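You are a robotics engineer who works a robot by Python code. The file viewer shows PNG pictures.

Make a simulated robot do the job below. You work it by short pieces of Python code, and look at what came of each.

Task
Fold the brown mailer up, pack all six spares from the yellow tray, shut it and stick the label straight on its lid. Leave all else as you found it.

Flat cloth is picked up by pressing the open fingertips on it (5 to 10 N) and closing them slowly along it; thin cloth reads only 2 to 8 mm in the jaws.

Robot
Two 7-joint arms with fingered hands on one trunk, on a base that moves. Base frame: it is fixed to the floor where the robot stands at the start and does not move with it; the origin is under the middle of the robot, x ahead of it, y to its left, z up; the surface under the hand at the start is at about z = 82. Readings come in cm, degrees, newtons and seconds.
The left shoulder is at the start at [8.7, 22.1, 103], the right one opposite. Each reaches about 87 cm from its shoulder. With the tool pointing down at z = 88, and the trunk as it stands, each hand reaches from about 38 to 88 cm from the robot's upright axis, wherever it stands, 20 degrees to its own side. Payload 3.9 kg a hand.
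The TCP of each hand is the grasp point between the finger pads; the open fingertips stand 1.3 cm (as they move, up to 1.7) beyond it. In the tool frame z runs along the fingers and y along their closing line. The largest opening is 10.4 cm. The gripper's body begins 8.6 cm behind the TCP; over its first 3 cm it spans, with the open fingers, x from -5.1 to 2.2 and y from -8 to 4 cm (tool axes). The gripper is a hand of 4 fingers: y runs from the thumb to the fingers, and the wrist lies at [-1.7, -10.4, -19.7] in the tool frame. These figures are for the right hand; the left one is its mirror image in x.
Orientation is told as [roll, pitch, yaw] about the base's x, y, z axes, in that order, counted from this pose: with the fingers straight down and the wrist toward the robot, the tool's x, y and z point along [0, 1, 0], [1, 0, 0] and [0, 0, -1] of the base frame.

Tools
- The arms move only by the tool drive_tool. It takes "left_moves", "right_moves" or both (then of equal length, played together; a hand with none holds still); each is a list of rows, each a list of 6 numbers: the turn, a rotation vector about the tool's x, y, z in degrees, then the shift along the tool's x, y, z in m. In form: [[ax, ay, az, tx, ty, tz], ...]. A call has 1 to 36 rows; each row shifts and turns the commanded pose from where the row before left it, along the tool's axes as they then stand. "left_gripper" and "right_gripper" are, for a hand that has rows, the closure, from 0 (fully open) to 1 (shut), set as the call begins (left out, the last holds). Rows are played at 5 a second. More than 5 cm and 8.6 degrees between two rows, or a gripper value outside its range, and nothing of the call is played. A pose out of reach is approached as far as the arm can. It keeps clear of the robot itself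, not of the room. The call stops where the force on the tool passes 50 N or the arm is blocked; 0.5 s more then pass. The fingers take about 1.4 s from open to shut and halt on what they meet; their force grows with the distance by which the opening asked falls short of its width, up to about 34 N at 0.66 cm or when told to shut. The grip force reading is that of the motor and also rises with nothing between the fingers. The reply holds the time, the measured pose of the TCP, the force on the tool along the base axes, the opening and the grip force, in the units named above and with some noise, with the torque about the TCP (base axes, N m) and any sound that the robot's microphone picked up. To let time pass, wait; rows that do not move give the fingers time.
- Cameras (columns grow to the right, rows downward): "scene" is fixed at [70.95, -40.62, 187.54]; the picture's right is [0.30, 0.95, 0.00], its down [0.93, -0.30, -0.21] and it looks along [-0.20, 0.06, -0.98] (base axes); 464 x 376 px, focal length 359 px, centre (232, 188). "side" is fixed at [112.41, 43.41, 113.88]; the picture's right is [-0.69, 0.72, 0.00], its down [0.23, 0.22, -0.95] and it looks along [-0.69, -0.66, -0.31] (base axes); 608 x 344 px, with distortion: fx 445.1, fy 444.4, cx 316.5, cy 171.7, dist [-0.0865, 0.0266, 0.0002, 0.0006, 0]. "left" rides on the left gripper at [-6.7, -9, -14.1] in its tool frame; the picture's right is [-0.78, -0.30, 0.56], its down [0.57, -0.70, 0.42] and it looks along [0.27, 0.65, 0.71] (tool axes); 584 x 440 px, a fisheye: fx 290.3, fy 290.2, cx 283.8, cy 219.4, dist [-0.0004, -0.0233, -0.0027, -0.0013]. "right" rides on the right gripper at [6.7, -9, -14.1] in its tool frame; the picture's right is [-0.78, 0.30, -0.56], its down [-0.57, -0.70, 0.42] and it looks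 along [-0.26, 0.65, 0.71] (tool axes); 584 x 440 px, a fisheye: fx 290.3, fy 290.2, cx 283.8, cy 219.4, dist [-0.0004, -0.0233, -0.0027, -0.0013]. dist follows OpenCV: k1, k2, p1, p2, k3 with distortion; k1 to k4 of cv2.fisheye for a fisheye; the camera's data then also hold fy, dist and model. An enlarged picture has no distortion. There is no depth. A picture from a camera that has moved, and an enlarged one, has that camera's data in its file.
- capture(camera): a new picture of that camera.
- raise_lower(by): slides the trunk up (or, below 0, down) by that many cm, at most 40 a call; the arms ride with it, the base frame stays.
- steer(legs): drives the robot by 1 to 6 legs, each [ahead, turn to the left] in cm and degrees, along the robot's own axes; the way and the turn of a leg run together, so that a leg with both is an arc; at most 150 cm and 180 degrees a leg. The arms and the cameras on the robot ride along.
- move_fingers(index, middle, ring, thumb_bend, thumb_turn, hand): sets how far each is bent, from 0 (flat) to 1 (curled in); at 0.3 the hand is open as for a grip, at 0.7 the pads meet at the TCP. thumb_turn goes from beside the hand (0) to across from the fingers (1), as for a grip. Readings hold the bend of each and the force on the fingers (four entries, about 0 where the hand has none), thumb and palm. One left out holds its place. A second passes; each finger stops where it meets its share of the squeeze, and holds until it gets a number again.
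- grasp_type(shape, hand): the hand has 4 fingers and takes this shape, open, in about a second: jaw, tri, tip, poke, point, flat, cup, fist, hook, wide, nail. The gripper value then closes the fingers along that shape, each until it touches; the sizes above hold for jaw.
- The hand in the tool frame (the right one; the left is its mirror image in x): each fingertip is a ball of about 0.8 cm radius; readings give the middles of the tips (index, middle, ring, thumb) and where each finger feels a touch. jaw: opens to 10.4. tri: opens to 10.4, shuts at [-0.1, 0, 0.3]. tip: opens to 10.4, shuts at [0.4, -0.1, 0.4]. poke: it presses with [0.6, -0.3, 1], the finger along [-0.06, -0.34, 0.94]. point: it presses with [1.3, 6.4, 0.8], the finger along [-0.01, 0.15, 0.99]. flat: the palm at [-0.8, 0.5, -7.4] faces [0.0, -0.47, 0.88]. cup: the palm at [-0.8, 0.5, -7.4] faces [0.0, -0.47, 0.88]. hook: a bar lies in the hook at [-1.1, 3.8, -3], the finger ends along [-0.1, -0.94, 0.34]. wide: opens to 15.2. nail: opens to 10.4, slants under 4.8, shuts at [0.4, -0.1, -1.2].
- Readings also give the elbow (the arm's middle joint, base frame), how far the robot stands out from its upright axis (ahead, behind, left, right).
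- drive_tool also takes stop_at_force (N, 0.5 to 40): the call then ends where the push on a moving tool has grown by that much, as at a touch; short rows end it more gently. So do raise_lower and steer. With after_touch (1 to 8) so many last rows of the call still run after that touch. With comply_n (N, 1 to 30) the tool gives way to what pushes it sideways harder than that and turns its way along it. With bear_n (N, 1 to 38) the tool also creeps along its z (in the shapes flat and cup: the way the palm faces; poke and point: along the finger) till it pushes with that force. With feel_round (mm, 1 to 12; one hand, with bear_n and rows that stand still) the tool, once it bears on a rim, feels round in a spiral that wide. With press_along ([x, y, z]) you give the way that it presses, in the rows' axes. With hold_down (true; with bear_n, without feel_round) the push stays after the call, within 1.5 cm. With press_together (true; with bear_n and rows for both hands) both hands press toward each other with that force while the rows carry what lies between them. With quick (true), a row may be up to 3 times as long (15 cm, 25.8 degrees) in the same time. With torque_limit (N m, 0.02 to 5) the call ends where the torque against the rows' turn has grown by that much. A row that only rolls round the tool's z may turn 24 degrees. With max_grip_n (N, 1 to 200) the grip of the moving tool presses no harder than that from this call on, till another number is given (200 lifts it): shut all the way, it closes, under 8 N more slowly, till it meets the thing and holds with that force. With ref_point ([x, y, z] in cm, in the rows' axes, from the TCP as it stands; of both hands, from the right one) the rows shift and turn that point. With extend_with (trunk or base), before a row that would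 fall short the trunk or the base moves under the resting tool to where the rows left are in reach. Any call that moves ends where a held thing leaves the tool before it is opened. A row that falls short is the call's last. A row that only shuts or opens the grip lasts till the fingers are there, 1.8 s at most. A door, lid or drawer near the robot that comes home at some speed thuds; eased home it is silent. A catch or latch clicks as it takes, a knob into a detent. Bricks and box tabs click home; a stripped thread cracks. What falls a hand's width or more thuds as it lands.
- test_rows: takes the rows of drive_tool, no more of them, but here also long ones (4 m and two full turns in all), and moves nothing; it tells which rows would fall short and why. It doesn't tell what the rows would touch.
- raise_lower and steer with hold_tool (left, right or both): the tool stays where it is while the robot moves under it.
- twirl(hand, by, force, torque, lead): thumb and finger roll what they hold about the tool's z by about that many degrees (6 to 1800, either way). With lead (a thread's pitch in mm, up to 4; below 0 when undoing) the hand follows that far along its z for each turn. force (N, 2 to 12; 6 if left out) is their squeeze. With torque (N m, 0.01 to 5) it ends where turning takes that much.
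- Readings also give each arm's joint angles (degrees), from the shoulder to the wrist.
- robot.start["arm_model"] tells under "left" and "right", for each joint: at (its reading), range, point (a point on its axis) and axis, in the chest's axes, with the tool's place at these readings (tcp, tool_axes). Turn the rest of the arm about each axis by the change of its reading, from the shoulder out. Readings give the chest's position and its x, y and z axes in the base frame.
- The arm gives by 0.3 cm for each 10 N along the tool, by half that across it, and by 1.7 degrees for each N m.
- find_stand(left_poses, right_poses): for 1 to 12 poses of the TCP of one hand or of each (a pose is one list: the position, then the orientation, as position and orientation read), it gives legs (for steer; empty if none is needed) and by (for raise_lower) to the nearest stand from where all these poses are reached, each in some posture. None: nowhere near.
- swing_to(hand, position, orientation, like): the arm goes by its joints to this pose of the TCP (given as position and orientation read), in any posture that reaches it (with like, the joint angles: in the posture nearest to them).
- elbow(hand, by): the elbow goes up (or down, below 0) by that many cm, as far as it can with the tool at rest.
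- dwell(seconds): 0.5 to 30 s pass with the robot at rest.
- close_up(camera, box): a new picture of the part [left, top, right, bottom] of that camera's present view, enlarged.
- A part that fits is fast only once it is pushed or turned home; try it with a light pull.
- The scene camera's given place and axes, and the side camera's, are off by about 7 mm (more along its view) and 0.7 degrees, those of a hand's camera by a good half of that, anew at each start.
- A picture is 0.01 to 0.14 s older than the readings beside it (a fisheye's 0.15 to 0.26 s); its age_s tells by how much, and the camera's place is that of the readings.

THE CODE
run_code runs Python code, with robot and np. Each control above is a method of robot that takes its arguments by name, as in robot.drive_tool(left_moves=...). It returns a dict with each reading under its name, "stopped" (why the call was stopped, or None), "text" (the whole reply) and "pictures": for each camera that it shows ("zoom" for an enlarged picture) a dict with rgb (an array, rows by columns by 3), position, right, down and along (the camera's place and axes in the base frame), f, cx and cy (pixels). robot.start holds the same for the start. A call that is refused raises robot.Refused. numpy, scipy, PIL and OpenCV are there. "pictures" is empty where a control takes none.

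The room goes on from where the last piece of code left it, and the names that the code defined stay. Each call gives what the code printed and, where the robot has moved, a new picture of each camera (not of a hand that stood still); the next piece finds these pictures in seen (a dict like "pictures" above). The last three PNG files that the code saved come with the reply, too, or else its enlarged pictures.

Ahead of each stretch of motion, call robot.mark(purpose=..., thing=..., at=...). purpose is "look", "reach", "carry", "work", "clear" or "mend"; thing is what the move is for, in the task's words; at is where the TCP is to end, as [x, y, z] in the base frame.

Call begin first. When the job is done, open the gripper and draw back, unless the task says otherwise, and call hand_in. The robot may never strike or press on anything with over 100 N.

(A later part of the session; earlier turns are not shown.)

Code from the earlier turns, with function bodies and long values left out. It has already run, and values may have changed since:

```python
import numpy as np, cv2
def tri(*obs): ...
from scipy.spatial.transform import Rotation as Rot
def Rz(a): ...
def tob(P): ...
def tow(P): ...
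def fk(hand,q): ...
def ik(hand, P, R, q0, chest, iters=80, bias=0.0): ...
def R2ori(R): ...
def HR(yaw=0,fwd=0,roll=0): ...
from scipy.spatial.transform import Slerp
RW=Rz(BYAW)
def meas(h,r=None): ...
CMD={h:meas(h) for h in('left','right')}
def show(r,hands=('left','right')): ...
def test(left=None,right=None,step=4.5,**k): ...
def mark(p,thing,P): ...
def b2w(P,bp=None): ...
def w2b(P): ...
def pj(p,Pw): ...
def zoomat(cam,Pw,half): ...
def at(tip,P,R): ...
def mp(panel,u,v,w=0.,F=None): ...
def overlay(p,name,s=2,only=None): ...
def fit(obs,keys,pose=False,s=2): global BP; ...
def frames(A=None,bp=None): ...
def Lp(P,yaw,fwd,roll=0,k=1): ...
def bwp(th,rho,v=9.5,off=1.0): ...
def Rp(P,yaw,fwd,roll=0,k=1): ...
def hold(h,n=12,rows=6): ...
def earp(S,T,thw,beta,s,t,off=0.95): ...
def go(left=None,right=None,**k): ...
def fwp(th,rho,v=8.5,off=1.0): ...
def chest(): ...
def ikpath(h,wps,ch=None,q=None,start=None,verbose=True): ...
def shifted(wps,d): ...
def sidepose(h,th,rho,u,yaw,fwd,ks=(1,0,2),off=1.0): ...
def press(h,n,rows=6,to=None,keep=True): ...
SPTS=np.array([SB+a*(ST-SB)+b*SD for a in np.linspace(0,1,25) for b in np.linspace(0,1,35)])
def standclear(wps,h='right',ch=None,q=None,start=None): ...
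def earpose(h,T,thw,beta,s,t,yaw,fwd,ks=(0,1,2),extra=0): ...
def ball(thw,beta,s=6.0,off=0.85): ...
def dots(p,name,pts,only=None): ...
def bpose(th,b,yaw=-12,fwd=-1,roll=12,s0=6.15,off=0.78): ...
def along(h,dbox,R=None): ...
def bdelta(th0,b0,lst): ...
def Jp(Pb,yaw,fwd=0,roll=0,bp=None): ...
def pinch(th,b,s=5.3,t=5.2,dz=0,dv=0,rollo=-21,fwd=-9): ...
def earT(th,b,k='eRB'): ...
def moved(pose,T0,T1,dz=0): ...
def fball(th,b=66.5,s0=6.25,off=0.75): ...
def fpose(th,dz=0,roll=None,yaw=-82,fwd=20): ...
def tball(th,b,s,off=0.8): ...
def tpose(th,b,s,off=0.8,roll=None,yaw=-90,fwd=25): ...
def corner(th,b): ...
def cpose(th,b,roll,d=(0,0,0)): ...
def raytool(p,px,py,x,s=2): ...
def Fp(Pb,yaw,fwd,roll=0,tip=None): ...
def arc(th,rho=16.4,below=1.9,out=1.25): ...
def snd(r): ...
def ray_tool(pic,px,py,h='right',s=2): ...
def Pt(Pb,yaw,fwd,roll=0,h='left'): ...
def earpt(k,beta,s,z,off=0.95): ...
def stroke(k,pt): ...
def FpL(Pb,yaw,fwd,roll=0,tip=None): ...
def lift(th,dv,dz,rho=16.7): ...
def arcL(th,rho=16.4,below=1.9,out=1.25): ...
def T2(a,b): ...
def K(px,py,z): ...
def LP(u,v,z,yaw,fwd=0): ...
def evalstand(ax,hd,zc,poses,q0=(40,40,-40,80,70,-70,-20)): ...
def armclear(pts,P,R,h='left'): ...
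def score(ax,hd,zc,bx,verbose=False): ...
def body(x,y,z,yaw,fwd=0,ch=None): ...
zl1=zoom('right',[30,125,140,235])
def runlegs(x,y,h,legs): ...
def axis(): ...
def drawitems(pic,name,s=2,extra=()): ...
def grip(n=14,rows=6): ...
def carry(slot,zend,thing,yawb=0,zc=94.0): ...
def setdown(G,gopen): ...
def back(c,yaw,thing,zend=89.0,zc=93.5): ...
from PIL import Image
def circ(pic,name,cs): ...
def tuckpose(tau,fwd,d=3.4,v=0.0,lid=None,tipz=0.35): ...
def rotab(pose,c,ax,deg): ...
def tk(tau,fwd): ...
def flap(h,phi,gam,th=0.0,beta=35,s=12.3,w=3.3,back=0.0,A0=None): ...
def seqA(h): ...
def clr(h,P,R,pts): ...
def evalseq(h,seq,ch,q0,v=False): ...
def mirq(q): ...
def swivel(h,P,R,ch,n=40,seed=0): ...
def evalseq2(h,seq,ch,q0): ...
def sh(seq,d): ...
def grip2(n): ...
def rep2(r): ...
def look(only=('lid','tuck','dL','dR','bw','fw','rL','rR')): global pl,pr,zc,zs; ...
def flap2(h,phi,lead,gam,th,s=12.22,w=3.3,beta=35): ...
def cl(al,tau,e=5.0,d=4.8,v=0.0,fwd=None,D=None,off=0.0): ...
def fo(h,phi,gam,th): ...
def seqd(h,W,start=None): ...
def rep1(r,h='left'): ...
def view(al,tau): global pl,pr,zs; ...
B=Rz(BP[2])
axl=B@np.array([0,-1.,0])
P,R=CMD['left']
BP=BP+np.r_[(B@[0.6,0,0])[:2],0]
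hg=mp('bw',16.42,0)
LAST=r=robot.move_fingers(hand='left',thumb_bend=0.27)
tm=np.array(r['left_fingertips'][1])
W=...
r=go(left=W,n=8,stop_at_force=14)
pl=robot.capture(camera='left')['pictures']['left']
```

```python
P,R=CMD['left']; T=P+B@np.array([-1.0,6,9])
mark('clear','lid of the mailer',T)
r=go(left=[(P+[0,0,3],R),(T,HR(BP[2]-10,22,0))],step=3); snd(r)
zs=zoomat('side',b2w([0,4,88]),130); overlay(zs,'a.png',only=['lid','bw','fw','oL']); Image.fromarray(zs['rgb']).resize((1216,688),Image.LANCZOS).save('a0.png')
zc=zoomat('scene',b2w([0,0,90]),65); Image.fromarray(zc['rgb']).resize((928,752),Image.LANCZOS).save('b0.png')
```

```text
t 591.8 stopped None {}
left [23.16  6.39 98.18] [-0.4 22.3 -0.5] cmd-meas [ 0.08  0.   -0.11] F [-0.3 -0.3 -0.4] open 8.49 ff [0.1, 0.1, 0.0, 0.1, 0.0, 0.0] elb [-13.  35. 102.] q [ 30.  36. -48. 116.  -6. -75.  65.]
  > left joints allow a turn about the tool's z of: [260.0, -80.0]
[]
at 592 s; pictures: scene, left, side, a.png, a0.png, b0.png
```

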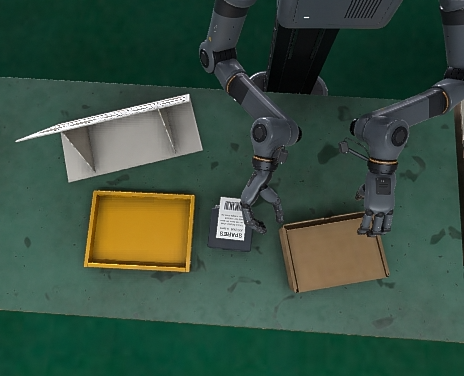

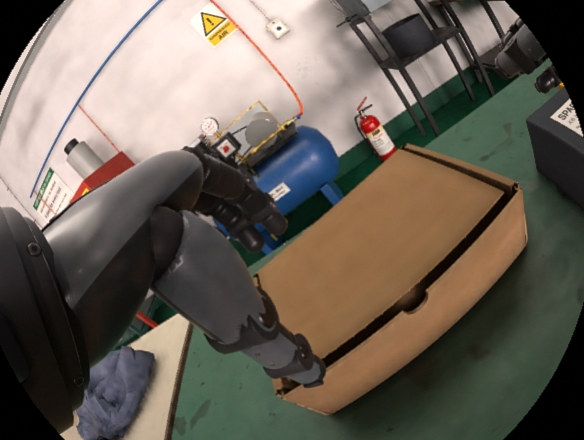

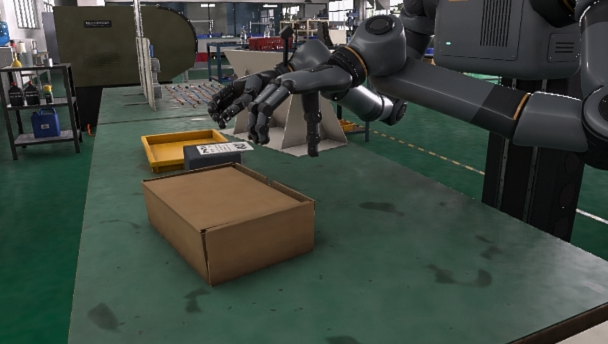

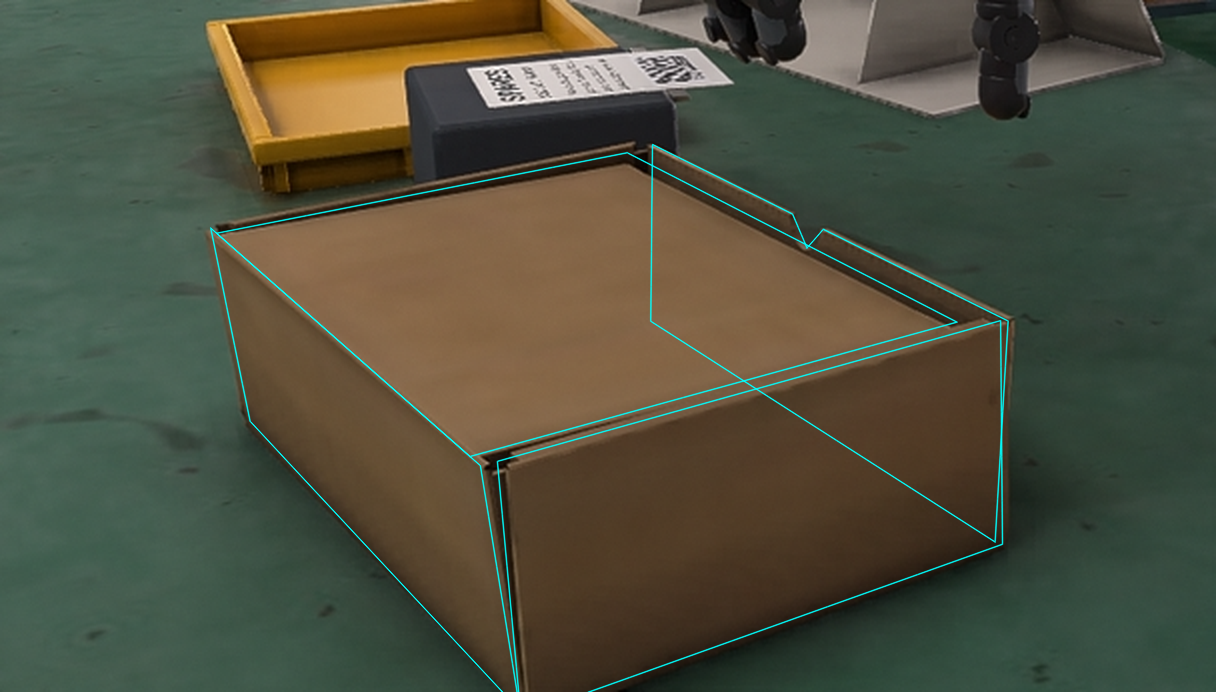

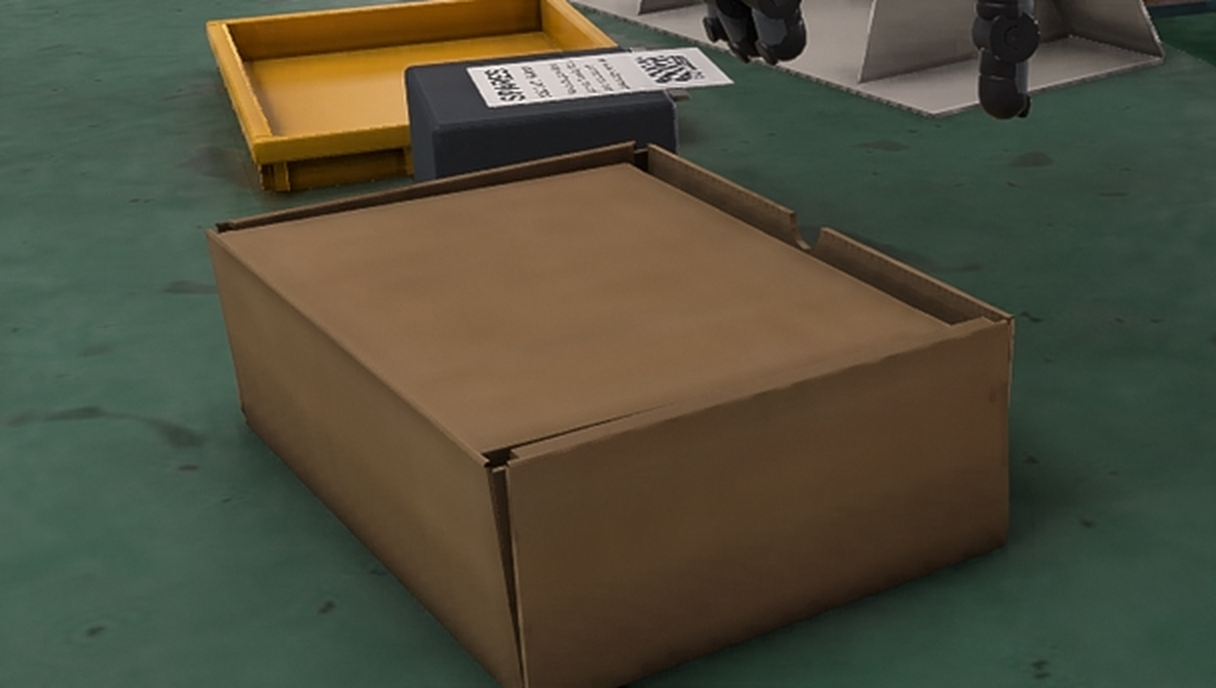

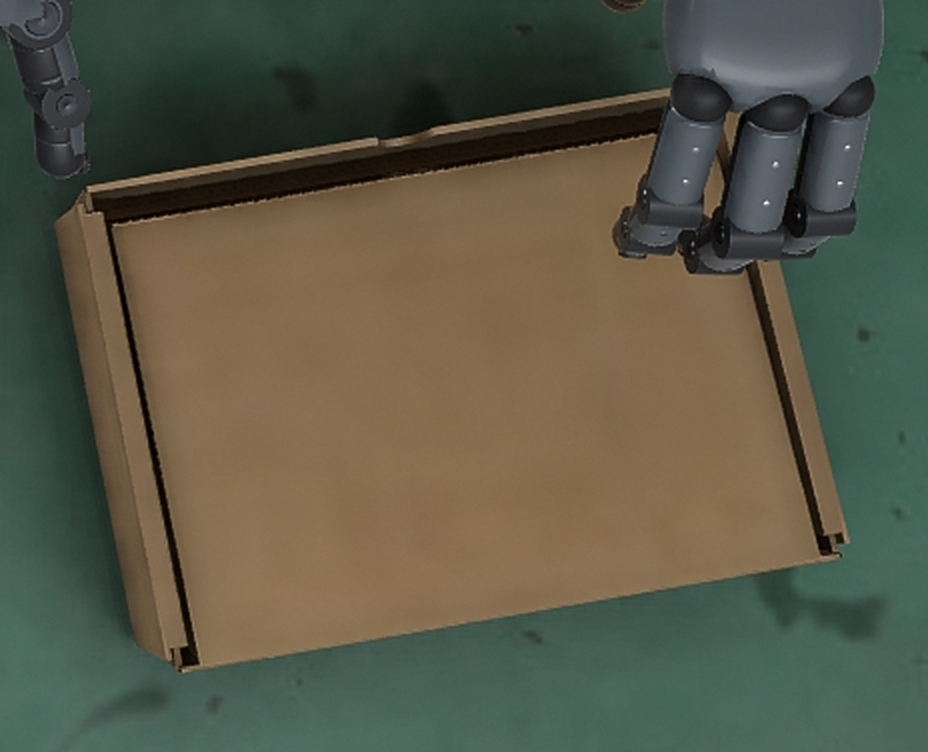

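```python
za=zoomat('side',(22,-26,88.5),50); Image.fromarray(za['rgb']).resize((1216,688),Image.LANCZOS).save('a0.png')
zb=zoomat('scene',(23,-26,89.4),32); Image.fromarray(zb['rgb']).resize((928,752),Image.LANCZOS).save('b0.png')
Image.fromarray(zl1['rgb']).save('c0.png'); print(zl1['position'],tob(zl1['position']))
```

```text
[ 34.29 -40.23 132.71] [  0.17 -37.46 132.71]
at 592 s; pictures: a0.png, b0.png, c0.png
```

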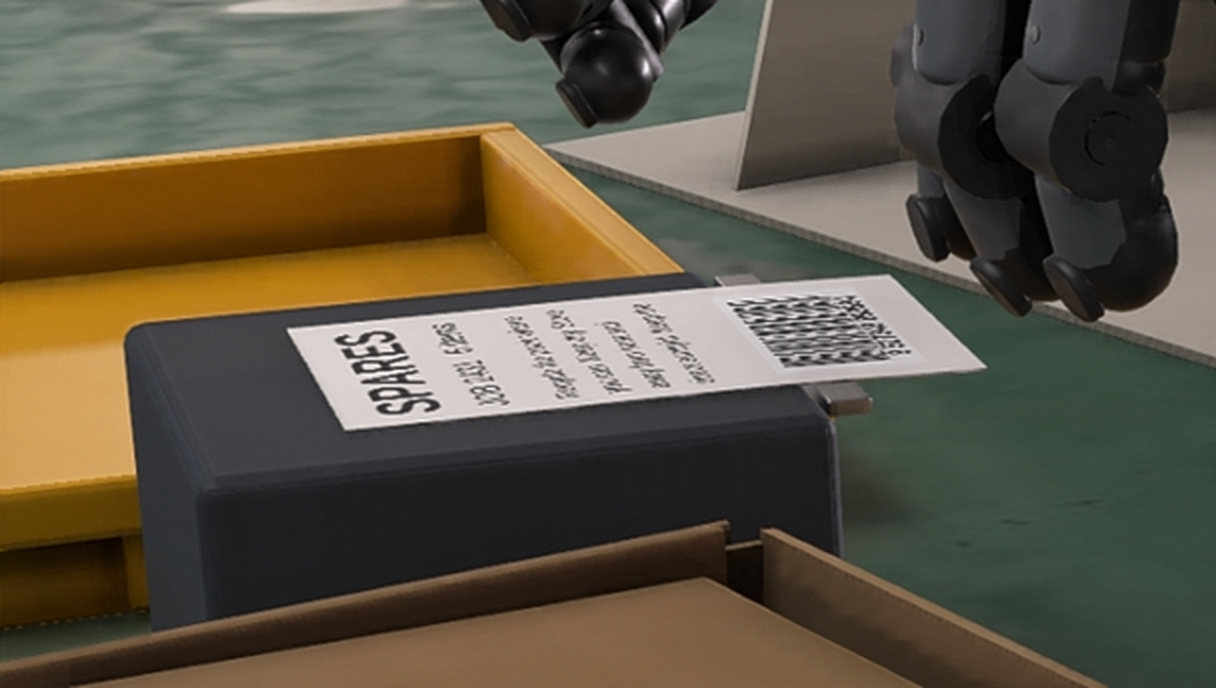

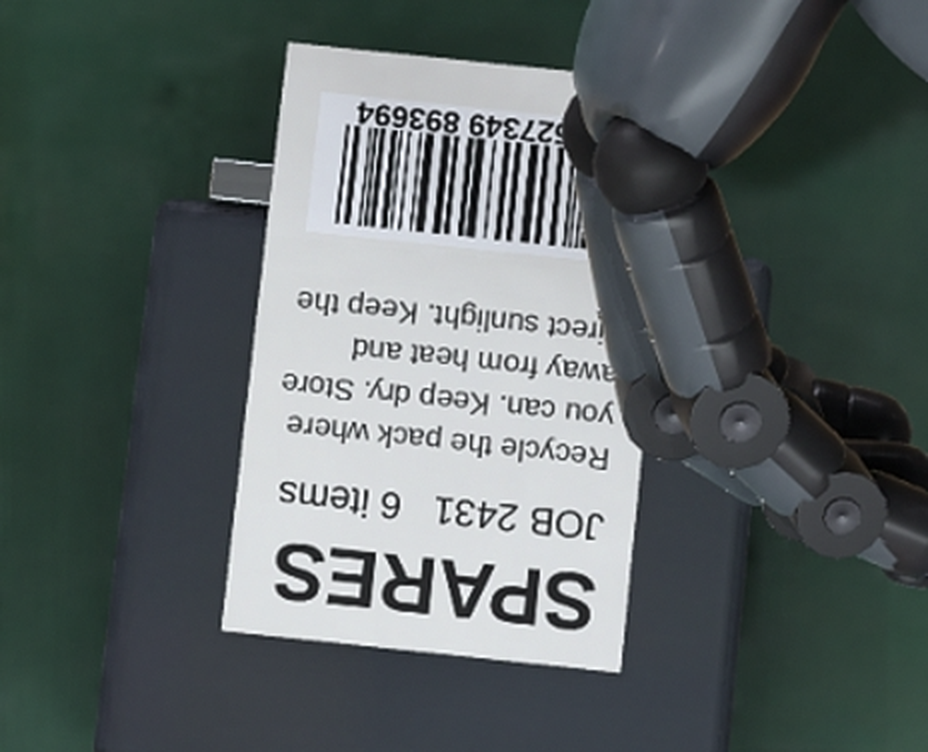

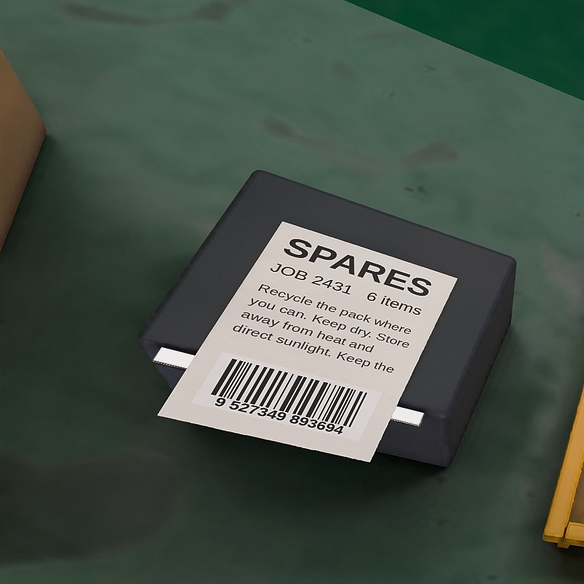

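```python
def T3(*o):
    X,e=tri(*o); return tob(X).round(2),e
NR=T3((za,891/2,275/2),(zb,289/2,42/2),(zl1,372,462)); FR=T3((za,287/2,328/2),(zb,222/2,630/2),(zl1,461,277)); FL=T3((za,344/2,430/2),(zb,622/2,672/2),(zl1,281,222)); NL=T3((za,987/2,368/2),(zl1,158,416))
print(NR,FR,FL,NL)
print('bar near-right top',T3((za,752/2,274/2),(zb,214/2,158/2),(zl1,420,425)),'bar near-left',T3((za,873/2,398/2),(zl1,153,360)))
print('fixed only',T3((za,891/2,275/2),(zb,289/2,42/2)),T3((za,287/2,328/2),(zb,222/2,630/2)),T3((za,344/2,430/2),(zb,622/2,672/2)))
obs=[(zc,183,671,'bw',16.42,-12.57,-.15),(zc,841,557,'bw',16.42,12.57,-.15),(zc,90,187,'fw',-16.33,-12.57,-.15),(zc,113,225,'lid',32.95,-11.84,-.15),(zc,55,223,'base',-8.58,-13,-.15),(zc,133,637,'base',8.58,-13,-.15),
(zs,206,231,'bw',16.42,-12.57,-.15),(zs,486,465,'bw',16.42,12.57,-.15),(zs,1014,319,'fw',-16.33,12.57,-.15),(zs,630,163,'lid',32.95,-11.84,-.15),(zs,244,420,'base',8.6,-12.9,-.15),(zs,1007,544,'base',-8.58,13,-.15),(zs,650,145,'fw',-16.33,-12.57,0)]
fit(obs,['bw','lid','fw'],pose=True); print(w2b(mp('lid',16.42,0,-.15)),w2b(mp('lid',32.95,0,-.15)))
```

```text
(array([ 16.35, -29.99,  89.13]), [0.15, 0.46, 0.44]) (array([ 27.8 , -31.12,  89.25]), [0.12, 0.47, 0.45]) (array([ 28.5 , -23.43,  89.19]), [0.19, 0.4, 0.4]) (array([ 16.9 , -22.83,  89.16]), [0.0, 0.0])
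bar near-right top (array([ 18.68, -31.39,  89.14]), [0.12, 0.43, 0.41]) bar near-left (array([ 19.45, -21.87,  89.17]), [0.04, 0.04])
fixed only (array([ 16.49, -29.54,  89.38]), [0.05, 0.05]) (array([ 27.88, -30.64,  89.49]), [0.02, 0.02]) (array([ 28.62, -23.06,  89.49]), [0.01, 0.01])
{'bw': 86.4, 'lid': 95.8, 'fw': 86.7} [31.1   1.68  9.81] res [-0.03 -0.02  0.09  0.02 -0.08 -0.06 -0.01 -0.09 -0.06 -0.15  0.04  0.23  0.06 -0.07 -0.05  0.02 -0.05 -0.03 -0.11  0.01  0.07  0.12  0.09  0.09
 -0.05 -0.04]
[ 8.97 -0.   90.22] [-7.55 -0.   89.59]
at 592 s; pictures: none, as the robot has not moved
```

```python
LY=-5.5; LD=Rz(LY)@np.array([1.,0,0]); LN=np.array([(16.49+17.23)/2,(-29.54-21.96)/2,89.42])
tpin=np.array([0,-0.3,0.3])
def lab(fwd,back=0,up=0,side=0,depth=1.3,roll=0): 
    R=HR(LY,fwd,roll); return at(tpin,LN+LD*(depth-back)+[0,0,up]+Rz(LY)@np.array([0,side,0]),R)
def lowest(h,q,ch):
    p,Rr,pts,axs=fk(h,q); Rc=Rz(ch[1]); pw=pts@Rc.T+ch[0]; a5=Rc@axs[4]; off=pw[4]+a5*((pw[5]-pw[4])@a5)
    sp=[(off+(pw[3]-off)*a,3.8+1.7*a) for a in np.linspace(0,1,9)]+[(pw[5],5.0)]+[(pw[1]+(pw[3]-pw[1])*a,5.5) for a in (.5,.75)]
    return round(min(c[2]-r_ for c,r_ in sp),1),round(min(np.linalg.norm(SPTS-c,axis=1).min()-r_ for c,r_ in sp),1)
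ch0=chest(); CMD['right']=meas('right')
for dz in (0,8,14):
    ch=(ch0[0]+[0,0,dz],ch0[1]); q=np.array(LAST['right_joint angles']); st=(CMD['right'][0]+[0,0,dz],CMD['right'][1])
    W=[(np.array([17,-22,98.+dz/2]),HR(-42,30,38)),lab(50,back=5,up=4,roll=8),lab(56,back=3),lab(56)]
    print('dz',dz)
    for i,(P,R) in enumerate(seqd('right',W,st)):
        q,e,er,pts=ik('right',P,R,q,ch)
        if i%3==2: print('  ',q.round(0),round(e,1),pts[3].round(0),lowest('right',q,ch))
    print('  end',q.round(0),round(e,1),pts[3].round(0),lowest('right',q,ch))
    for q,pts in sorted(swivel('right',*lab(56),ch,30),key=lambda a:a[1][3][1])[::3]:
        if q[5]<0: print('      alt',q.round(0),pts[3].round(0),lowest('right',q,ch))
```

```text
dz 0
   [  0.  26. -31. 122. -35. -72. 119.] 0.0 [-27. -34.  95.] (np.float64(90.0), np.float64(9.1))
   [ -4.  35. -36. 124. -46. -73. 113.] 0.0 [-30. -38.  97.] (np.float64(92.0), np.float64(8.8))
   [-13.  52. -34. 125. -56. -57. 117.] 0.0 [-34. -45. 103.] (np.float64(91.4), np.float64(6.6))
   [-10.  56. -38. 110. -79. -50. 126.] 0.0 [-33. -46. 104.] (np.float64(84.2), np.float64(2.1))
  end [ -5.  53. -39. 103. -80. -48. 126.] 0.0 [-30. -45. 103.] (np.float64(83.4), np.float64(0.0))
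      alt [  3.  60. -50. 104. -73. -56. 129.] [-27. -47. 106.] (np.float64(83.6), np.float64(-1.1))
      alt [ -18.   26.  -13.  103. -107.  -22.  129.] [-37. -35.  96.] (np.float64(83.6), np.float64(4.2))
      alt [ -19.   22.   -9.  103. -114.  -18.  133.] [-37. -33.  96.] (np.float64(83.9), np.float64(4.7))
      alt [-23. -12.  -5. 118.  25.  -4. -37.] [-38. -16.  95.] (np.float64(87.2), np.float64(9.9))
      alt [-23. -16.  -2. 120.  42.  -9. -56.] [-37. -15.  95.] (np.float64(87.2), np.float64(9.9))
dz 8
   [ -1.  26. -32. 119. -37. -69. 122.] 0.0 [-28. -34. 103.] (np.float64(97.8), np.float64(11.6))
   [ -6.  34. -37. 118. -51. -68. 119.] 0.0 [-31. -38. 105.] (np.float64(98.9), np.float64(11.1))
   [-12.  49. -38. 113. -66. -54. 127.] 0.0 [-34. -44. 110.] (np.float64(93.0), np.float64(7.2))
   [ -6.  50. -45.  94. -89. -52. 139.] 0.0 [-31. -44. 110.] (np.float64(85.0), np.float64(1.9))
  end [ -1.  47. -45.  87. -90. -51. 139.] 0.0 [-28. -43. 109.] (np.float64(84.3), np.float64(0.3))
      alt [ -0.  48. -46.  88. -90. -51. 139.] [-28. -43. 109.] (np.float64(84.3), np.float64(0.3))
      alt [ -12.   31.  -22.   88. -115.  -34.  145.] [-34. -37. 105.] (np.float64(84.8), np.float64(2.7))
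dz 14
   [ -3.  25. -32. 117. -39. -66. 124.] 0.0 [-29. -34. 109.] (np.float64(103.7), np.float64(13.3))
   [ -7.  33. -38. 112. -55. -65. 124.] 0.0 [-32. -37. 111.] (np.float64(101.4), np.float64(12.4))
   [-10.  46. -41. 104. -73. -53. 136.] 0.0 [-33. -43. 115.] (np.float64(94.2), np.float64(7.3))
   [ -2.  45. -49.  80. -96. -55. 148.] 0.0 [-29. -42. 114.] (np.float64(85.8), np.float64(2.0))
  end [  3.  42. -49.  73. -97. -54. 149.] 0.0 [-27. -41. 113.] (np.float64(85.2), np.float64(0.9))
      alt [  2.  41. -47.  73. -99. -53. 149.] [-27. -40. 113.] (np.float64(85.2), np.float64(1.0))
      alt [  -5.   32.  -31.   74. -116.  -43.  152.] [-30. -37. 111.] (np.float64(85.5), np.float64(2.0))
at 592 s; pictures: none, as the robot has not moved
```

```python
def SU(yaw,p,roll=0):
    f=Rz(yaw)@np.array([1.,0,0]); up_=np.array([0,0,1.]); a=np.radians(p)
    z=f*np.cos(a)-up_*np.sin(a); y=-up_*np.cos(a)-f*np.sin(a); R=np.c_[np.cross(y,z),y,z]
    return Rot.from_rotvec(np.radians(roll)*f).as_matrix()@R
def labS(p,back=0,up=0,side=0,depth=1.25,yaw=0,roll=0):
    return at(tpin,LN+LD*(depth-back)+[0,0,up]+Rz(LY)@np.array([0,side,0]),SU(LY+yaw,p,roll))
def lidS(p,h,yaw=0): return at(tpin,b2w([-3.9,-2.2,89.8+h]),SU(BP[2]+yaw,p))
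print('turn from now',np.degrees(Rot.from_matrix(CMD['right'][1].T@SU(LY,12)).magnitude()))
for dz in (0,6):
    ch=(ch0[0]+[0,0,dz],ch0[1]); q=np.array(LAST['right_joint angles']); st=(CMD['right'][0]+[0,0,dz],CMD['right'][1])
    Rm=Slerp([0,1],Rot.from_matrix(np.array([CMD['right'][1],SU(LY,16)])))(0.55).as_matrix()
    W=[(np.array([17,-21.5,98.+dz/2]),Rm),labS(16,back=5,up=2.5),labS(12,back=3),labS(12),labS(16,back=2,up=5),lidS(22,7),lidS(38,2.3)]
    print('dz',dz)
    for i,(P,R) in enumerate(seqd('right',W,st)):
        q,e,er,pts=ik('right',P,R,q,ch)
        if i%2==1: print('  ',P.round(0),q.round(0),round(e,1),pts[3].round(0),*lowest('right',q,ch),round(clr('right',P,R,pts),1))
    print('  end',q.round(0),round(e,1),pts[3].round(0),lowest('right',q,ch))
    if dz==0: W0=W
test(right=W0)
```

```text
turn from now 97.59649520041128
dz 0
   [ 22. -18.  99.] [ -0.  12. -24. 120. -26. -67. 137.] 0.0 [-27. -28.  94.] 88.1 12.5 10.7
   [ 20. -20.  99.] [ -5.   5. -23. 123. -28. -71. 145.] 0.0 [-30. -24.  93.] 87.6 14.7 12.7
   [ 18. -21.  98.] [ -8.  -1. -22. 126. -29. -75. 153.] 0.0 [-31. -21.  93.] 87.7 14.1 13.2
   [ 16. -22.  97.] [-11.  -8. -20. 129. -29. -78. 161.] 0.0 [-33. -18.  94.] 88.1 13.1 11.0
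   [ 14. -24.  95.] [-14. -14. -17. 130. -27. -79. 168.] 0.0 [-34. -15.  94.] 88.9 11.5 7.2
   [ 13. -25.  92.] [-16. -17. -11. 131. -17. -79. 172.] 0.6 [-34. -14.  95.] 89.4 8.3 5.3
   [ 17. -26.  90.] [ -9. -17.  -4. 122. -13. -73. 172.] 0.7 [-31. -14.  94.] 88.9 8.3 7.8
   [ 17. -23.  95.] [ -3. -17.  -7. 127. -16. -88. 172.] 0.8 [-28. -14.  95.] 89.0 9.8 8.6
   [ 22. -13.  96.] [  7. -17. -12. 116. -15. -89. 172.] 1.7 [-24. -14.  95.] 89.7 17.9 15.9
   [26. -3. 97.] [ 19. -17. -13. 101. -10. -88. 172.] 2.6 [-19. -13.  97.] 91.4 21.0 20.0
   [27. -1. 95.] [ 27. -17.  -9.  92.  -7. -95. 172.] 2.8 [-16. -13.  99.] 93.2 20.2 19.2
  end [ 32. -17.  -6.  84.  -6. -99. 172.] 3.0 [-14. -13. 100.] (np.float64(94.4), np.float64(19.8))
dz 6
   [ 22. -18. 105.] [ -0.  12. -24. 119. -26. -67. 137.] 0.0 [-28. -28. 100.] 94.1 13.9 11.2
   [ 20. -20. 103.] [ -6.   5. -23. 122. -29. -69. 146.] 0.0 [-30. -25.  99.] 93.6 15.4 12.7
   [ 18. -21. 102.] [-10.  -1. -22. 124. -30. -70. 155.] 0.0 [-33. -21.  99.] 93.7 14.6 13.3
   [ 16. -22. 100.] [-15.  -7. -20. 125. -29. -71. 163.] 0.0 [-34. -18. 100.] 94.3 13.5 11.6
   [ 14. -24.  97.] [-19. -13. -17. 125. -25. -70. 170.] 0.0 [-36. -16. 101.] 95.1 11.7 7.3
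   [ 13. -25.  92.] [-20. -20.  -9. 124. -16. -68. 170.] 0.4 [-36. -13. 102.] 96.1 8.5 5.3
   [ 17. -26.  90.] [-12. -20.  -2. 114. -13. -63. 170.] 0.5 [-32. -13. 101.] 95.4 8.6 8.1
   [ 17. -23.  95.] [ -9. -20.  -6. 121. -16. -77. 170.] 0.6 [-31. -13. 101.] 95.4 9.9 8.6
   [ 22. -13.  96.] [  1. -20. -11. 111. -15. -79. 170.] 1.5 [-27. -13. 101.] 95.7 17.9 16.2
   [26. -3. 97.] [ 13. -20. -12.  96. -11. -78. 170.] 2.3 [-21. -12. 102.] 96.9 23.3 20.4
   [27. -1. 95.] [ 23. -20.  -8.  87.  -9. -86. 170.] 2.5 [-18. -12. 104.] 98.5 22.4 20.9
  end [ 29. -20.  -3.  78.  -8. -90. 170.] 2.6 [-15. -12. 105.] (np.float64(99.8), np.float64(21.7))
right hand would fall short: row 14, 15, 16, 17, 18, 19, 20, 22, 23, 24, 25, 26, 27, 28, 30, 31 (row 14: the arm would meet the robot's body; short by 0.7 cm and 3.0 degrees; another posture of the arm reaches the last pose; with extend_with the robot looks for a place from which the rows are in reach)
right fingertips at the last pose, as now bent (base frame): [[70.1, -15.1, 89.7], [70.5, -13.1, 89.8], [70.4, -11.1, 90.0], [73.0, -14.6, 93.5]]
at 592 s; pictures: scene, side
```

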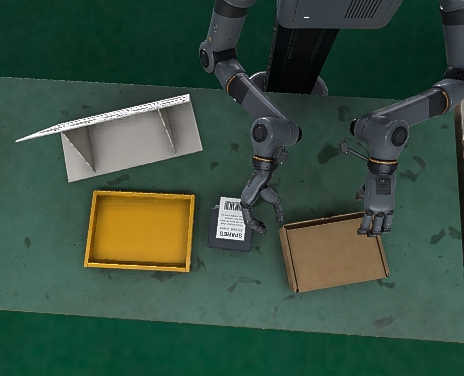

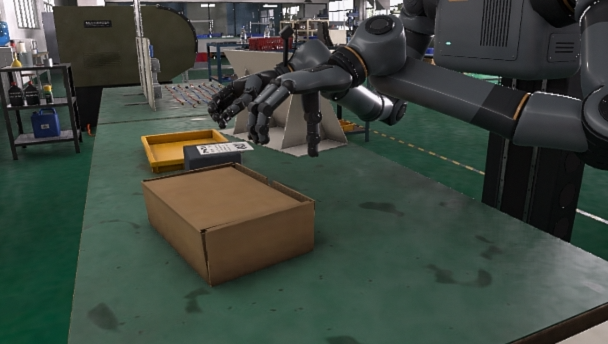

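```python
def lidD(fwd,h,yaw=0): return at(tpin,b2w([-3.9,-2.2,89.8+h]),HR(BP[2]+yaw,fwd))
ch=ch0; PRE=lab(60,back=4.5,up=2.0)
for q0 in ([-22,-5,0,118,35,18,-35],[-20,5,-5,116,55,22,-55],[-18,14,-8,114,70,30,-65]):
    q,e,er,pts=ik('right',*PRE,np.array(q0,float),ch); print('pre',q.round(0),round(e,2),pts[3].round(0),*lowest('right',q,ch),round(clr('right',*PRE,pts),1)); qp=q.copy()
    W=[lab(60,back=2),lab(60),lab(62,back=1.5,up=4),lab(62,back=1,up=8,side=6),lidD(62,8),lidD(60,2.3)]
    for i,(P,R) in enumerate(seqd('right',W,PRE)):
        q,e,er,pts=ik('right',P,R,q,ch)
        if i%2==1: print('  ',P.round(0),q.round(0),round(e,1),pts[3].round(0),*lowest('right',q,ch),round(clr('right',P,R,pts),1))
    print('  end',q.round(0),round(e,1),pts[3].round(0),*lowest('right',q,ch))
    if q0[1]==5: qS=qp
qa=np.array(LAST['right_joint angles']); Rc=Rz(ch[1])
for a in np.linspace(0,1,11):
    q=qa+(qS-qa)*a; p,Rr,pts,axs=fk('right',q); Pw=Rc@p+ch[0]; pw=pts@Rc.T+ch[0]; Rw=Rc@Rr
    print(Pw.round(1),'thumb',(Pw+Rw@[0,-2.5,0.3]).round(0),'ring',(Pw+Rw@[-4,3,-1]).round(0),'cam',(Pw+Rw@[6.7,-9,-14]).round(0),pw[3].round(0),*lowest('right',q,ch),round(clr('right',Pw,Rw,pw),1))
```

```text
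pre [-33.  -7. -11. 125.  30.   2. -39.] 0.0 [-43. -18.  96.] 87.6 9.1 8.6
   [ 17. -26.  93.] [-26.  -8.  -8. 123.  30.   1. -39.] 0.0 [-40. -18.  95.] 88.3 9.2 8.7
   [ 18. -19.  98.] [-27. -22. -17. 125.  10.  -4. -36.] 0.0 [-38. -11.  97.] 91.5 14.4 13.9
   [ 22. -10.  98.] [-17. -22. -20. 110. -12.   1. -14.] 0.3 [-34. -11.  96.] 90.5 21.1 20.1
   [27. -2. 98.] [ -4. -22. -19.  98. -10.   1. -13.] 0.4 [-29. -11.  96.] 90.1 25.9 23.2
   [28. -1. 93.] [ -4. -22. -16.  96.  31.   1. -53.] 0.0 [-29. -11.  96.] 87.6 25.7 23.8
  end [ -4. -22. -16.  96.  31.   1. -53.] 0.0 [-29. -11.  96.] 87.6 25.7
pre [-33.  -7.  -8. 129.  56.  -2. -63.] 0.0 [-43. -18.  96.] 87.6 9.1 8.6
   [ 17. -26.  93.] [-27. -10.  -5. 126.  54.  -5. -63.] 0.0 [-40. -17.  95.] 88.3 9.2 8.7
   [ 18. -19.  98.] [-27. -22. -17. 125.  13.  -4. -38.] 0.0 [-38. -11.  97.] 91.5 14.4 13.9
   [ 22. -10.  98.] [-17. -22. -20. 110. -13.   1. -13.] 0.3 [-34. -11.  96.] 90.5 21.1 20.2
   [27. -2. 98.] [ -4. -22. -19.  97. -11.   1. -12.] 0.4 [-29. -11.  96.] 90.1 25.9 23.2
   [28. -1. 93.] [ -4. -22. -16.  96.  34.   0. -56.] 0.2 [-29. -11.  96.] 87.6 25.7 23.8
  end [ -4. -22. -16.  96.  34.   0. -56.] 0.2 [-29. -11.  96.] 87.6 25.7
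pre [-33. -12.  -4. 130.  73.  -9. -81.] 0.0 [-43. -16.  97.] 87.6 9.1 8.6
   [ 17. -26.  93.] [-27. -16.   0. 127.  68. -12. -79.] 0.0 [-39. -14.  96.] 88.3 9.2 8.7
   [ 18. -19.  98.] [-28. -23. -16. 126.  18.  -5. -44.] 0.0 [-38. -11.  97.] 91.6 14.4 13.9
   [ 22. -10.  98.] [-17. -23. -20. 109. -15.   1. -11.] 0.2 [-34. -11.  96.] 90.6 21.1 20.2
   [27. -2. 98.] [ -4. -23. -19.  97. -13.   1. -11.] 0.2 [-29. -11.  96.] 90.2 26.0 23.4
   [28. -1. 93.] [ -4. -23. -16.  96.  31.   0. -55.] 0.2 [-29. -11.  96.] 87.7 25.9 24.0
  end [ -4. -23. -16.  96.  31.   0. -55.] 0.2 [-29. -11.  96.] 87.7 25.9
[ 25.  -16.8  99.4] thumb [ 24. -14. 100.] ring [ 24. -20.  96.] cam [ 13. -15. 113.] [-25. -31.  95.] 89.1 9.0 7.9
[ 23.4 -14.4  96.8] thumb [ 22. -12.  97.] ring [ 23. -18.  94.] cam [ 12. -14. 111.] [-27. -30.  94.] 88.6 10.7 8.7
[ 21.8 -12.6  95. ] thumb [ 20. -11.  95.] ring [ 22. -17.  92.] cam [ 10. -13. 109.] [-29. -29.  94.] 88.1 12.0 9.2
[ 20.2 -11.4  93.9] thumb [ 18. -10.  94.] ring [ 21. -16.  92.] cam [  8. -13. 107.] [-31. -27.  93.] 87.9 12.7 9.5
[ 18.9 -10.9  93.4] thumb [ 17. -10.  93.] ring [ 21. -15.  92.] cam [  5. -13. 105.] [-33. -26.  93.] 87.9 12.1 9.6
[ 17.9 -11.2  93.2] thumb [ 16. -10.  92.] ring [ 20. -15.  92.] cam [  3. -13. 103.] [-35. -25.  93.] 88.0 11.5 9.6
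[ 17.2 -12.4  93.2] thumb [ 15. -12.  92.] ring [ 20. -17.  93.] cam [  1. -14. 100.] [-36. -24.  94.] 88.3 10.9 9.5
[ 16.7 -14.4  93.2] thumb [ 15. -14.  91.] ring [ 19. -19.  94.] cam [ -1. -14.  98.] [-38. -22.  94.] 88.7 10.4 9.3
[ 16.1 -17.3  93. ] thumb [ 15. -17.  91.] ring [ 18. -22.  95.] cam [ -1. -15.  96.] [-40. -21.  95.] 89.3 9.9 9.3
[ 15.1 -21.1  92.6] thumb [ 14. -21.  90.] ring [ 16. -25.  95.] cam [ -2. -16.  93.] [-42. -20.  95.] 88.7 9.4 8.9
[ 13.6 -25.4  91.8] thumb [ 13. -25.  90.] ring [ 14. -29.  95.] cam [ -2. -17.  91.] [-43. -18.  96.] 87.6 9.1 8.6
at 592 s; pictures: none, as the robot has not moved
```

```python
for name,pose in (('pick',lab(60)),('place',lidD(60,2.3))):
  for dz in (0,8):
    ch=(ch0[0]+[0,0,dz],ch0[1]); print(name,dz)
    S=[s for s in swivel('right',*pose,ch,110,seed=1) if abs(s[0][2])<100]
    S=sorted(S,key=lambda a:(a[0][4]>0,a[0][1])); last=None
    for q,pts in S:
        if last is not None and np.abs(q-last).max()<7: continue
        last=q
        if q[4]>-60: print('   ',q.round(0),pts[3].round(0),*lowest('right',q,ch))
```

```text
pick 0
    [-20. -23.   6. 102. -52.  20.  33.] [-35. -12.  96.] 83.5 10.4
    [-20. -20.   3. 103. -44.  17.  27.] [-36. -13.  95.] 84.0 10.4
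    [-21. -17.   0. 104. -37.  15.  22.] [-36. -14.  95.] 84.6 10.4
    [-21. -15.  -2. 105. -30.  13.  16.] [-37. -15.  95.] 85.2 10.4
    [-22. -12.  -5. 108. -16.  10.   4.] [-37. -16.  95.] 85.6 10.4
    [-22. -23.   8. 121.  77. -19. -92.] [-36. -12.  96.] 85.6 9.4
    [-22. -10.  -7. 111.   3.   7. -13.] [-38. -18.  95.] 85.6 10.4
    [-23.  -8.  -7. 114.  18.   4. -27.] [-38. -18.  95.] 85.6 10.4
    [-23.  -7.  -5. 119.  54.  -1. -60.] [-39. -19.  95.] 85.6 10.4
    [-23.  -7.  -6. 118.  44.   1. -51.] [-39. -19.  95.] 85.6 10.4
    [-19.  27. -15. 121. 104.  25. -86.] [-38. -35.  97.] 85.6 7.3
    [-11.  47. -27. 122. 110.  44. -77.] [-33. -43. 101.] 85.6 4.9
    [ -3.  57. -38. 122. 114.  55. -72.] [-29. -46. 105.] 85.6 3.7
    [  8.  64. -50. 122. 118.  64. -68.] [-25. -48. 108.] 85.6 2.8
    [ 16.  68. -60. 122. 120.  69. -65.] [-22. -48. 110.] 85.6 2.3
    [ 26.  70. -70. 122. 123.  75. -62.] [-20. -49. 112.] 85.6 1.6
    [ 36.  71. -82. 122. 126.  80. -58.] [-17. -48. 114.] 85.6 1.0
pick 8
    [-15. -23.  12.  87. -40.  30.  19.] [-33. -12. 103.] 84.8 10.4
    [-16. -20.   8.  89. -32.  27.  14.] [-34. -14. 103.] 85.3 10.4
    [-17. -16.   4.  90. -23.  25.   8.] [-35. -15. 103.] 85.6 10.4
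    [-18. -14.   1.  91. -16.  23.   3.] [-35. -16. 102.] 85.6 10.4
    [-18. -11.  -2.  93.  -8.  21.  -3.] [-36. -17. 102.] 85.6 10.4
    [ -17.  -23.   20.  105.  107.  -28. -121.] [-35. -13. 103.] 85.6 6.9
    [ -19.  -12.   13.  104.  124.  -21. -130.] [-36. -17. 102.] 85.6 6.3
    [-19.  -7.  -5.  95.   3.  20. -11.] [-36. -19. 102.] 85.6 10.4
    [-20.  -3.  -8.  98.  19.  19. -23.] [-37. -21. 102.] 85.6 10.4
    [-20.   0. -10. 100.  29.  18. -30.] [-37. -22. 102.] 85.6 10.4
    [-20.   3. -11. 101.  37.  19. -37.] [-37. -24. 102.] 85.6 10.4
    [-19.   7. -13. 103.  49.  20. -45.] [-37. -26. 102.] 85.6 10.4
    [-19.  12. -15. 104.  59.  22. -52.] [-37. -28. 102.] 85.6 10.4
    [-13.  31. -27. 106.  85.  37. -62.] [-34. -37. 105.] 85.6 8.1
    [  4.  52. -51. 107. 104.  60. -60.] [-26. -44. 111.] 85.6 4.6
    [ 15.  57. -65. 107. 110.  69. -57.] [-22. -46. 113.] 85.6 3.5
    [ 22.  59. -73. 107. 114.  74. -55.] [-20. -46. 115.] 85.6 2.8
    [ 40.  59. -95. 106. 123.  86. -49.] [-14. -45. 118.] 85.6 1.6
    [ 26.  59. -78. 107. 116.  77. -54.] [-18. -46. 116.] 85.6 2.4
place 0
    [ 47.  37. -85.  83. -58. -63. 128.] [ -8. -35. 107.] 84.7 -1.6
    [ 53.  37. -93.  84. -53. -68. 131.] [ -6. -35. 109.] 84.9 -2.0
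    [   2.   -3.  -18.  100.  125.   10. -128.] [-26. -21.  93.] 87.9 16.7
    [   4.    2.  -22.  101.  119.   15. -118.] [-25. -23.  93.] 88.0 14.8
    [ 14.  19. -37. 102. 117.  34. -99.] [-20. -30.  96.] 88.3 6.8
    [ 25.  29. -50. 102. 122.  46. -89.] [-15. -34.  99.] 88.3 2.1
    [ 32.  33. -57. 102. 125.  53. -84.] [-13. -35. 102.] 88.3 0.3
    [ 38.  36. -64. 102. 128.  58. -80.] [-10. -36. 104.] 88.3 -0.8
    [ 45.  38. -72. 102. 131.  63. -76.] [ -8. -36. 107.] 88.3 -1.6
    [ 55.  39. -82. 101. 136.  70. -69.] [ -5. -35. 110.] 88.3 -2.1
place 8
    [  0. -23. -11.  75.  -2.  18. -21.] [-27. -11. 104.] 88.3 26.4
    [ 50.  29. -98.  67. -58. -68. 142.] [ -7. -31. 114.] 85.7 3.0
    [  0. -22. -12.  75.   0.  17. -22.] [-27. -11. 104.] 88.3 26.2
    [  -1.  -21.    1.   85.  121.  -16. -142.] [-27. -13. 103.] 88.3 21.4
    [  0. -21. -13.  76.   5.  17. -25.] [-27. -12. 103.] 88.3 25.9
    [  0. -18. -16.  79.  17.  15. -35.] [-27. -13. 103.] 88.3 24.8
    [   1.  -15.   -3.   82.  143.  -14. -158.] [-27. -16. 102.] 88.3 19.5
    [  1. -12. -21.  83.  43.  14. -54.] [-27. -16. 102.] 88.3 22.4
    [  5.  -0. -28.  87.  74.  20. -73.] [-25. -21. 102.] 88.3 17.4
    [  8.   7. -34.  88.  85.  26. -77.] [-23. -25. 102.] 88.3 14.4
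    [ 15.  16. -44.  88.  97.  36. -76.] [-20. -29. 103.] 88.3 10.0
    [ 29.  26. -61.  88. 111.  52. -71.] [-14. -32. 107.] 88.3 4.9
    [ 34.  28. -68.  88. 115.  57. -69.] [-12. -33. 109.] 88.3 3.6
    [ 41.  30. -76.  87. 121.  63. -65.] [ -9. -33. 111.] 88.3 2.5
at 592 s; pictures: none, as the robot has not moved
```

```python
ch=(ch0[0]+[0,0,7],ch0[1]); PRE=lab(60,back=4.5,up=2.0); Rc=Rz(ch[1])
qp,e,er,pts=ik('right',*lab(61),np.array([-19,16,-17,105,66,24,-55.]),ch); print(qp.round(0),e,pts[3].round(0))
q=qp.copy()
for P,R in seqd('right',[lab(61,back=2),PRE],lab(61)): q,e,er,pts=ik('right',P,R,q,ch)
qS=q.copy(); print('pre',qS.round(0),pts[3].round(0),*lowest('right',q,ch))
q=qp.copy()
W=[lab(62,back=1.5,up=4),lab(62,back=1,up=8,side=6),lidD(62,8),lidD(60,2.3)]
for i,(P,R) in enumerate(seqd('right',W,lab(61))):
    q,e,er,pts=ik('right',P,R,q,ch); print('  ',P.round(0),q.round(0),round(e,1),pts[3].round(0),*lowest('right',q,ch))
qa=np.array(LAST['right_joint angles'])
for a in np.linspace(0,1,11):
    q=qa+(qS-qa)*a; p,Rr,pts,axs=fk('right',q); Pw=Rc@p+ch[0]; pw=pts@Rc.T+ch[0]; Rw=Rc@Rr
    print(Pw.round(1),'thumb',(Pw+Rw@[0,-6,0.3]).round(0),'fing',(Pw+Rw@[-1,6,0.3]).round(0),'cam',(Pw+Rw@[6.7,-9,-14]).round(0),pw[3].round(0),*lowest('right',q,ch))
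print(meas('left')[0]+[0,0,7], meas('left')[0]+[0,0,7]+meas('left')[1]@[-6.7,-9,-14])
```

```text
[-19.  16. -17. 106.  65.  25. -56.] 2.882030018453037e-05 [-37. -30. 102.]
pre [-28.  15. -16. 117.  66.  21. -59.] [-42. -29. 103.] 87.6 9.1
   [ 17. -26.  94.] [-24.  13. -14. 115.  67.  18. -61.] 0.0 [-40. -28. 102.] 88.8 9.1
   [ 17. -23.  97.] [-26.   1. -11. 121.  70.   9. -74.] 0.0 [-40. -22. 102.] 91.8 11.2
   [ 18. -19.  98.] [-25.  -7. -13. 121.  69.   5. -81.] 0.0 [-39. -18. 102.] 92.9 14.8
   [ 20. -14.  98.] [-22. -12. -15. 117.  68.   3. -84.] 0.0 [-37. -16. 102.] 93.0 18.3
   [23. -9. 98.] [-16. -16. -16. 111.  67.   2. -86.] 0.0 [-35. -14. 102.] 93.1 21.6
   [25. -5. 98.] [-10. -18. -16. 104.  67.   3. -87.] 0.0 [-31. -13. 102.] 93.2 23.5
   [27. -2. 98.] [ -5. -18. -15.  99.  67.   2. -87.] 0.0 [-29. -13. 102.] 93.2 23.9
   [28. -1. 98.] [ -3. -18. -15.  97.  68.   1. -86.] 0.0 [-28. -14. 102.] 92.8 23.5
   [28. -1. 93.] [  3.  -3. -25.  89.  73.  17. -76.] 0.0 [-26. -20. 101.] 88.3 18.5
[ 25.  -16.8 106.4] thumb [ 22. -11. 107.] fing [ 28. -22. 104.] cam [ 13. -15. 120.] [-25. -31. 102.] 96.1 10.7
[ 23.8 -14.2 103.2] thumb [ 20. -10. 104.] fing [ 28. -19. 102.] cam [ 12. -14. 117.] [-26. -31. 101.] 95.8 11.4
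[ 22.2 -12.1 100.7] thumb [ 17.  -8. 101.] fing [ 27. -16. 100.] cam [ 10. -13. 114.] [-28. -31. 101.] 95.6 11.8
[ 20.6 -10.7  99.1] thumb [15. -8. 98.] fing [ 26. -14.  99.] cam [  8. -13. 111.] [-30. -30. 101.] 95.5 11.8
[ 19.2 -10.1  98. ] thumb [14. -8. 96.] fing [ 25. -12.  99.] cam [  5. -13. 109.] [-32. -30. 101.] 95.6 10.8
[ 18.2 -10.4  97.3] thumb [13. -9. 94.] fing [ 24. -12.  99.] cam [  3. -14. 106.] [-33. -30. 101.] 95.7 10.3
[ 17.5 -11.5  96.7] thumb [ 13. -10.  93.] fing [ 23. -13. 100.] cam [  1. -14. 103.] [-35. -30. 101.] 95.4 10.0
[ 17.  -13.7  96.1] thumb [ 13. -13.  92.] fing [ 22. -15. 100.] cam [ -0. -14. 100.] [-37. -30. 102.] 93.2 9.6
[ 16.4 -16.8  95.2] thumb [ 13. -16.  90.] fing [ 20. -18. 100.] cam [ -1. -15.  97.] [-39. -29. 102.] 91.1 9.4
[ 15.4 -20.8  93.8] thumb [ 13. -20.  89.] fing [ 19. -22.  99.] cam [ -2. -16.  94.] [-40. -29. 103.] 89.3 9.2
[ 13.6 -25.4  91.8] thumb [ 11. -25.  86.] fing [ 17. -27.  97.] cam [ -2. -17.  91.] [-42. -29. 103.] 87.6 9.1
[ 23.16   6.39 105.18] [  9.48  -0.14 114.77]
at 592 s; pictures: none, as the robot has not moved
```

```python
mark('reach','label',lab(61)[0])
LAST=r=robot.raise_lower(by=7)
LAST=r=robot.grasp_type(shape='tri',hand='right')
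LAST=r=robot.swing_to(hand='right',position=[float(x) for x in tow(PRE[0])],orientation=[float(x) for x in R2ori(RW@PRE[1])],like=[float(x) for x in qS])
CMD['right']=meas('right'); CMD['left']=meas('left'); show(r,['right']); print(r['stopped'],lowest('right',np.array(r['right_joint angles']),chest()))
LC=[np.r_[p_,89.45] for p_ in ((16.49,-29.54),(27.88,-30.64),(28.62,-23.06),(17.23,-21.96))]
def drawl(pic,name,C=None,s=2):
    C=LC if C is None else C
    im=np.array(Image.fromarray(pic['rgb']).resize((pic['rgb'].shape[1]*s,pic['rgb'].shape[0]*s),Image.LANCZOS))
    Q=np.array(C+C[:1]);Q=np.concatenate([np.linspace(a,b,6) for a,b in zip(Q[:-1],Q[1:])]); px=pj(pic,Q)*s
    cv2.polylines(im,[(px*8).astype(np.int32)],False,(255,0,0),1,cv2.LINE_AA,3); Image.fromarray(im).save(name)
pr=robot.capture(camera='right')['pictures']['right']; drawl(pr,'r.png')
```

```text
t 598.1 stopped None {}
right [ 13.55 -25.35  91.85] [-5.4 59.9  0.2] cmd-meas [0. 0. 0.] F [-0.6  0.1 -0.1] open 10.05 ff [0.1, 0.0, 0.0, 0.0, 0.0, 0.0] elb [-42. -28. 103.] q [-29.  12. -16. 117.  62.  20. -58.]
None (np.float64(87.6), np.float64(9.0))
at 598 s; pictures: scene, right, left, side, r.png
```

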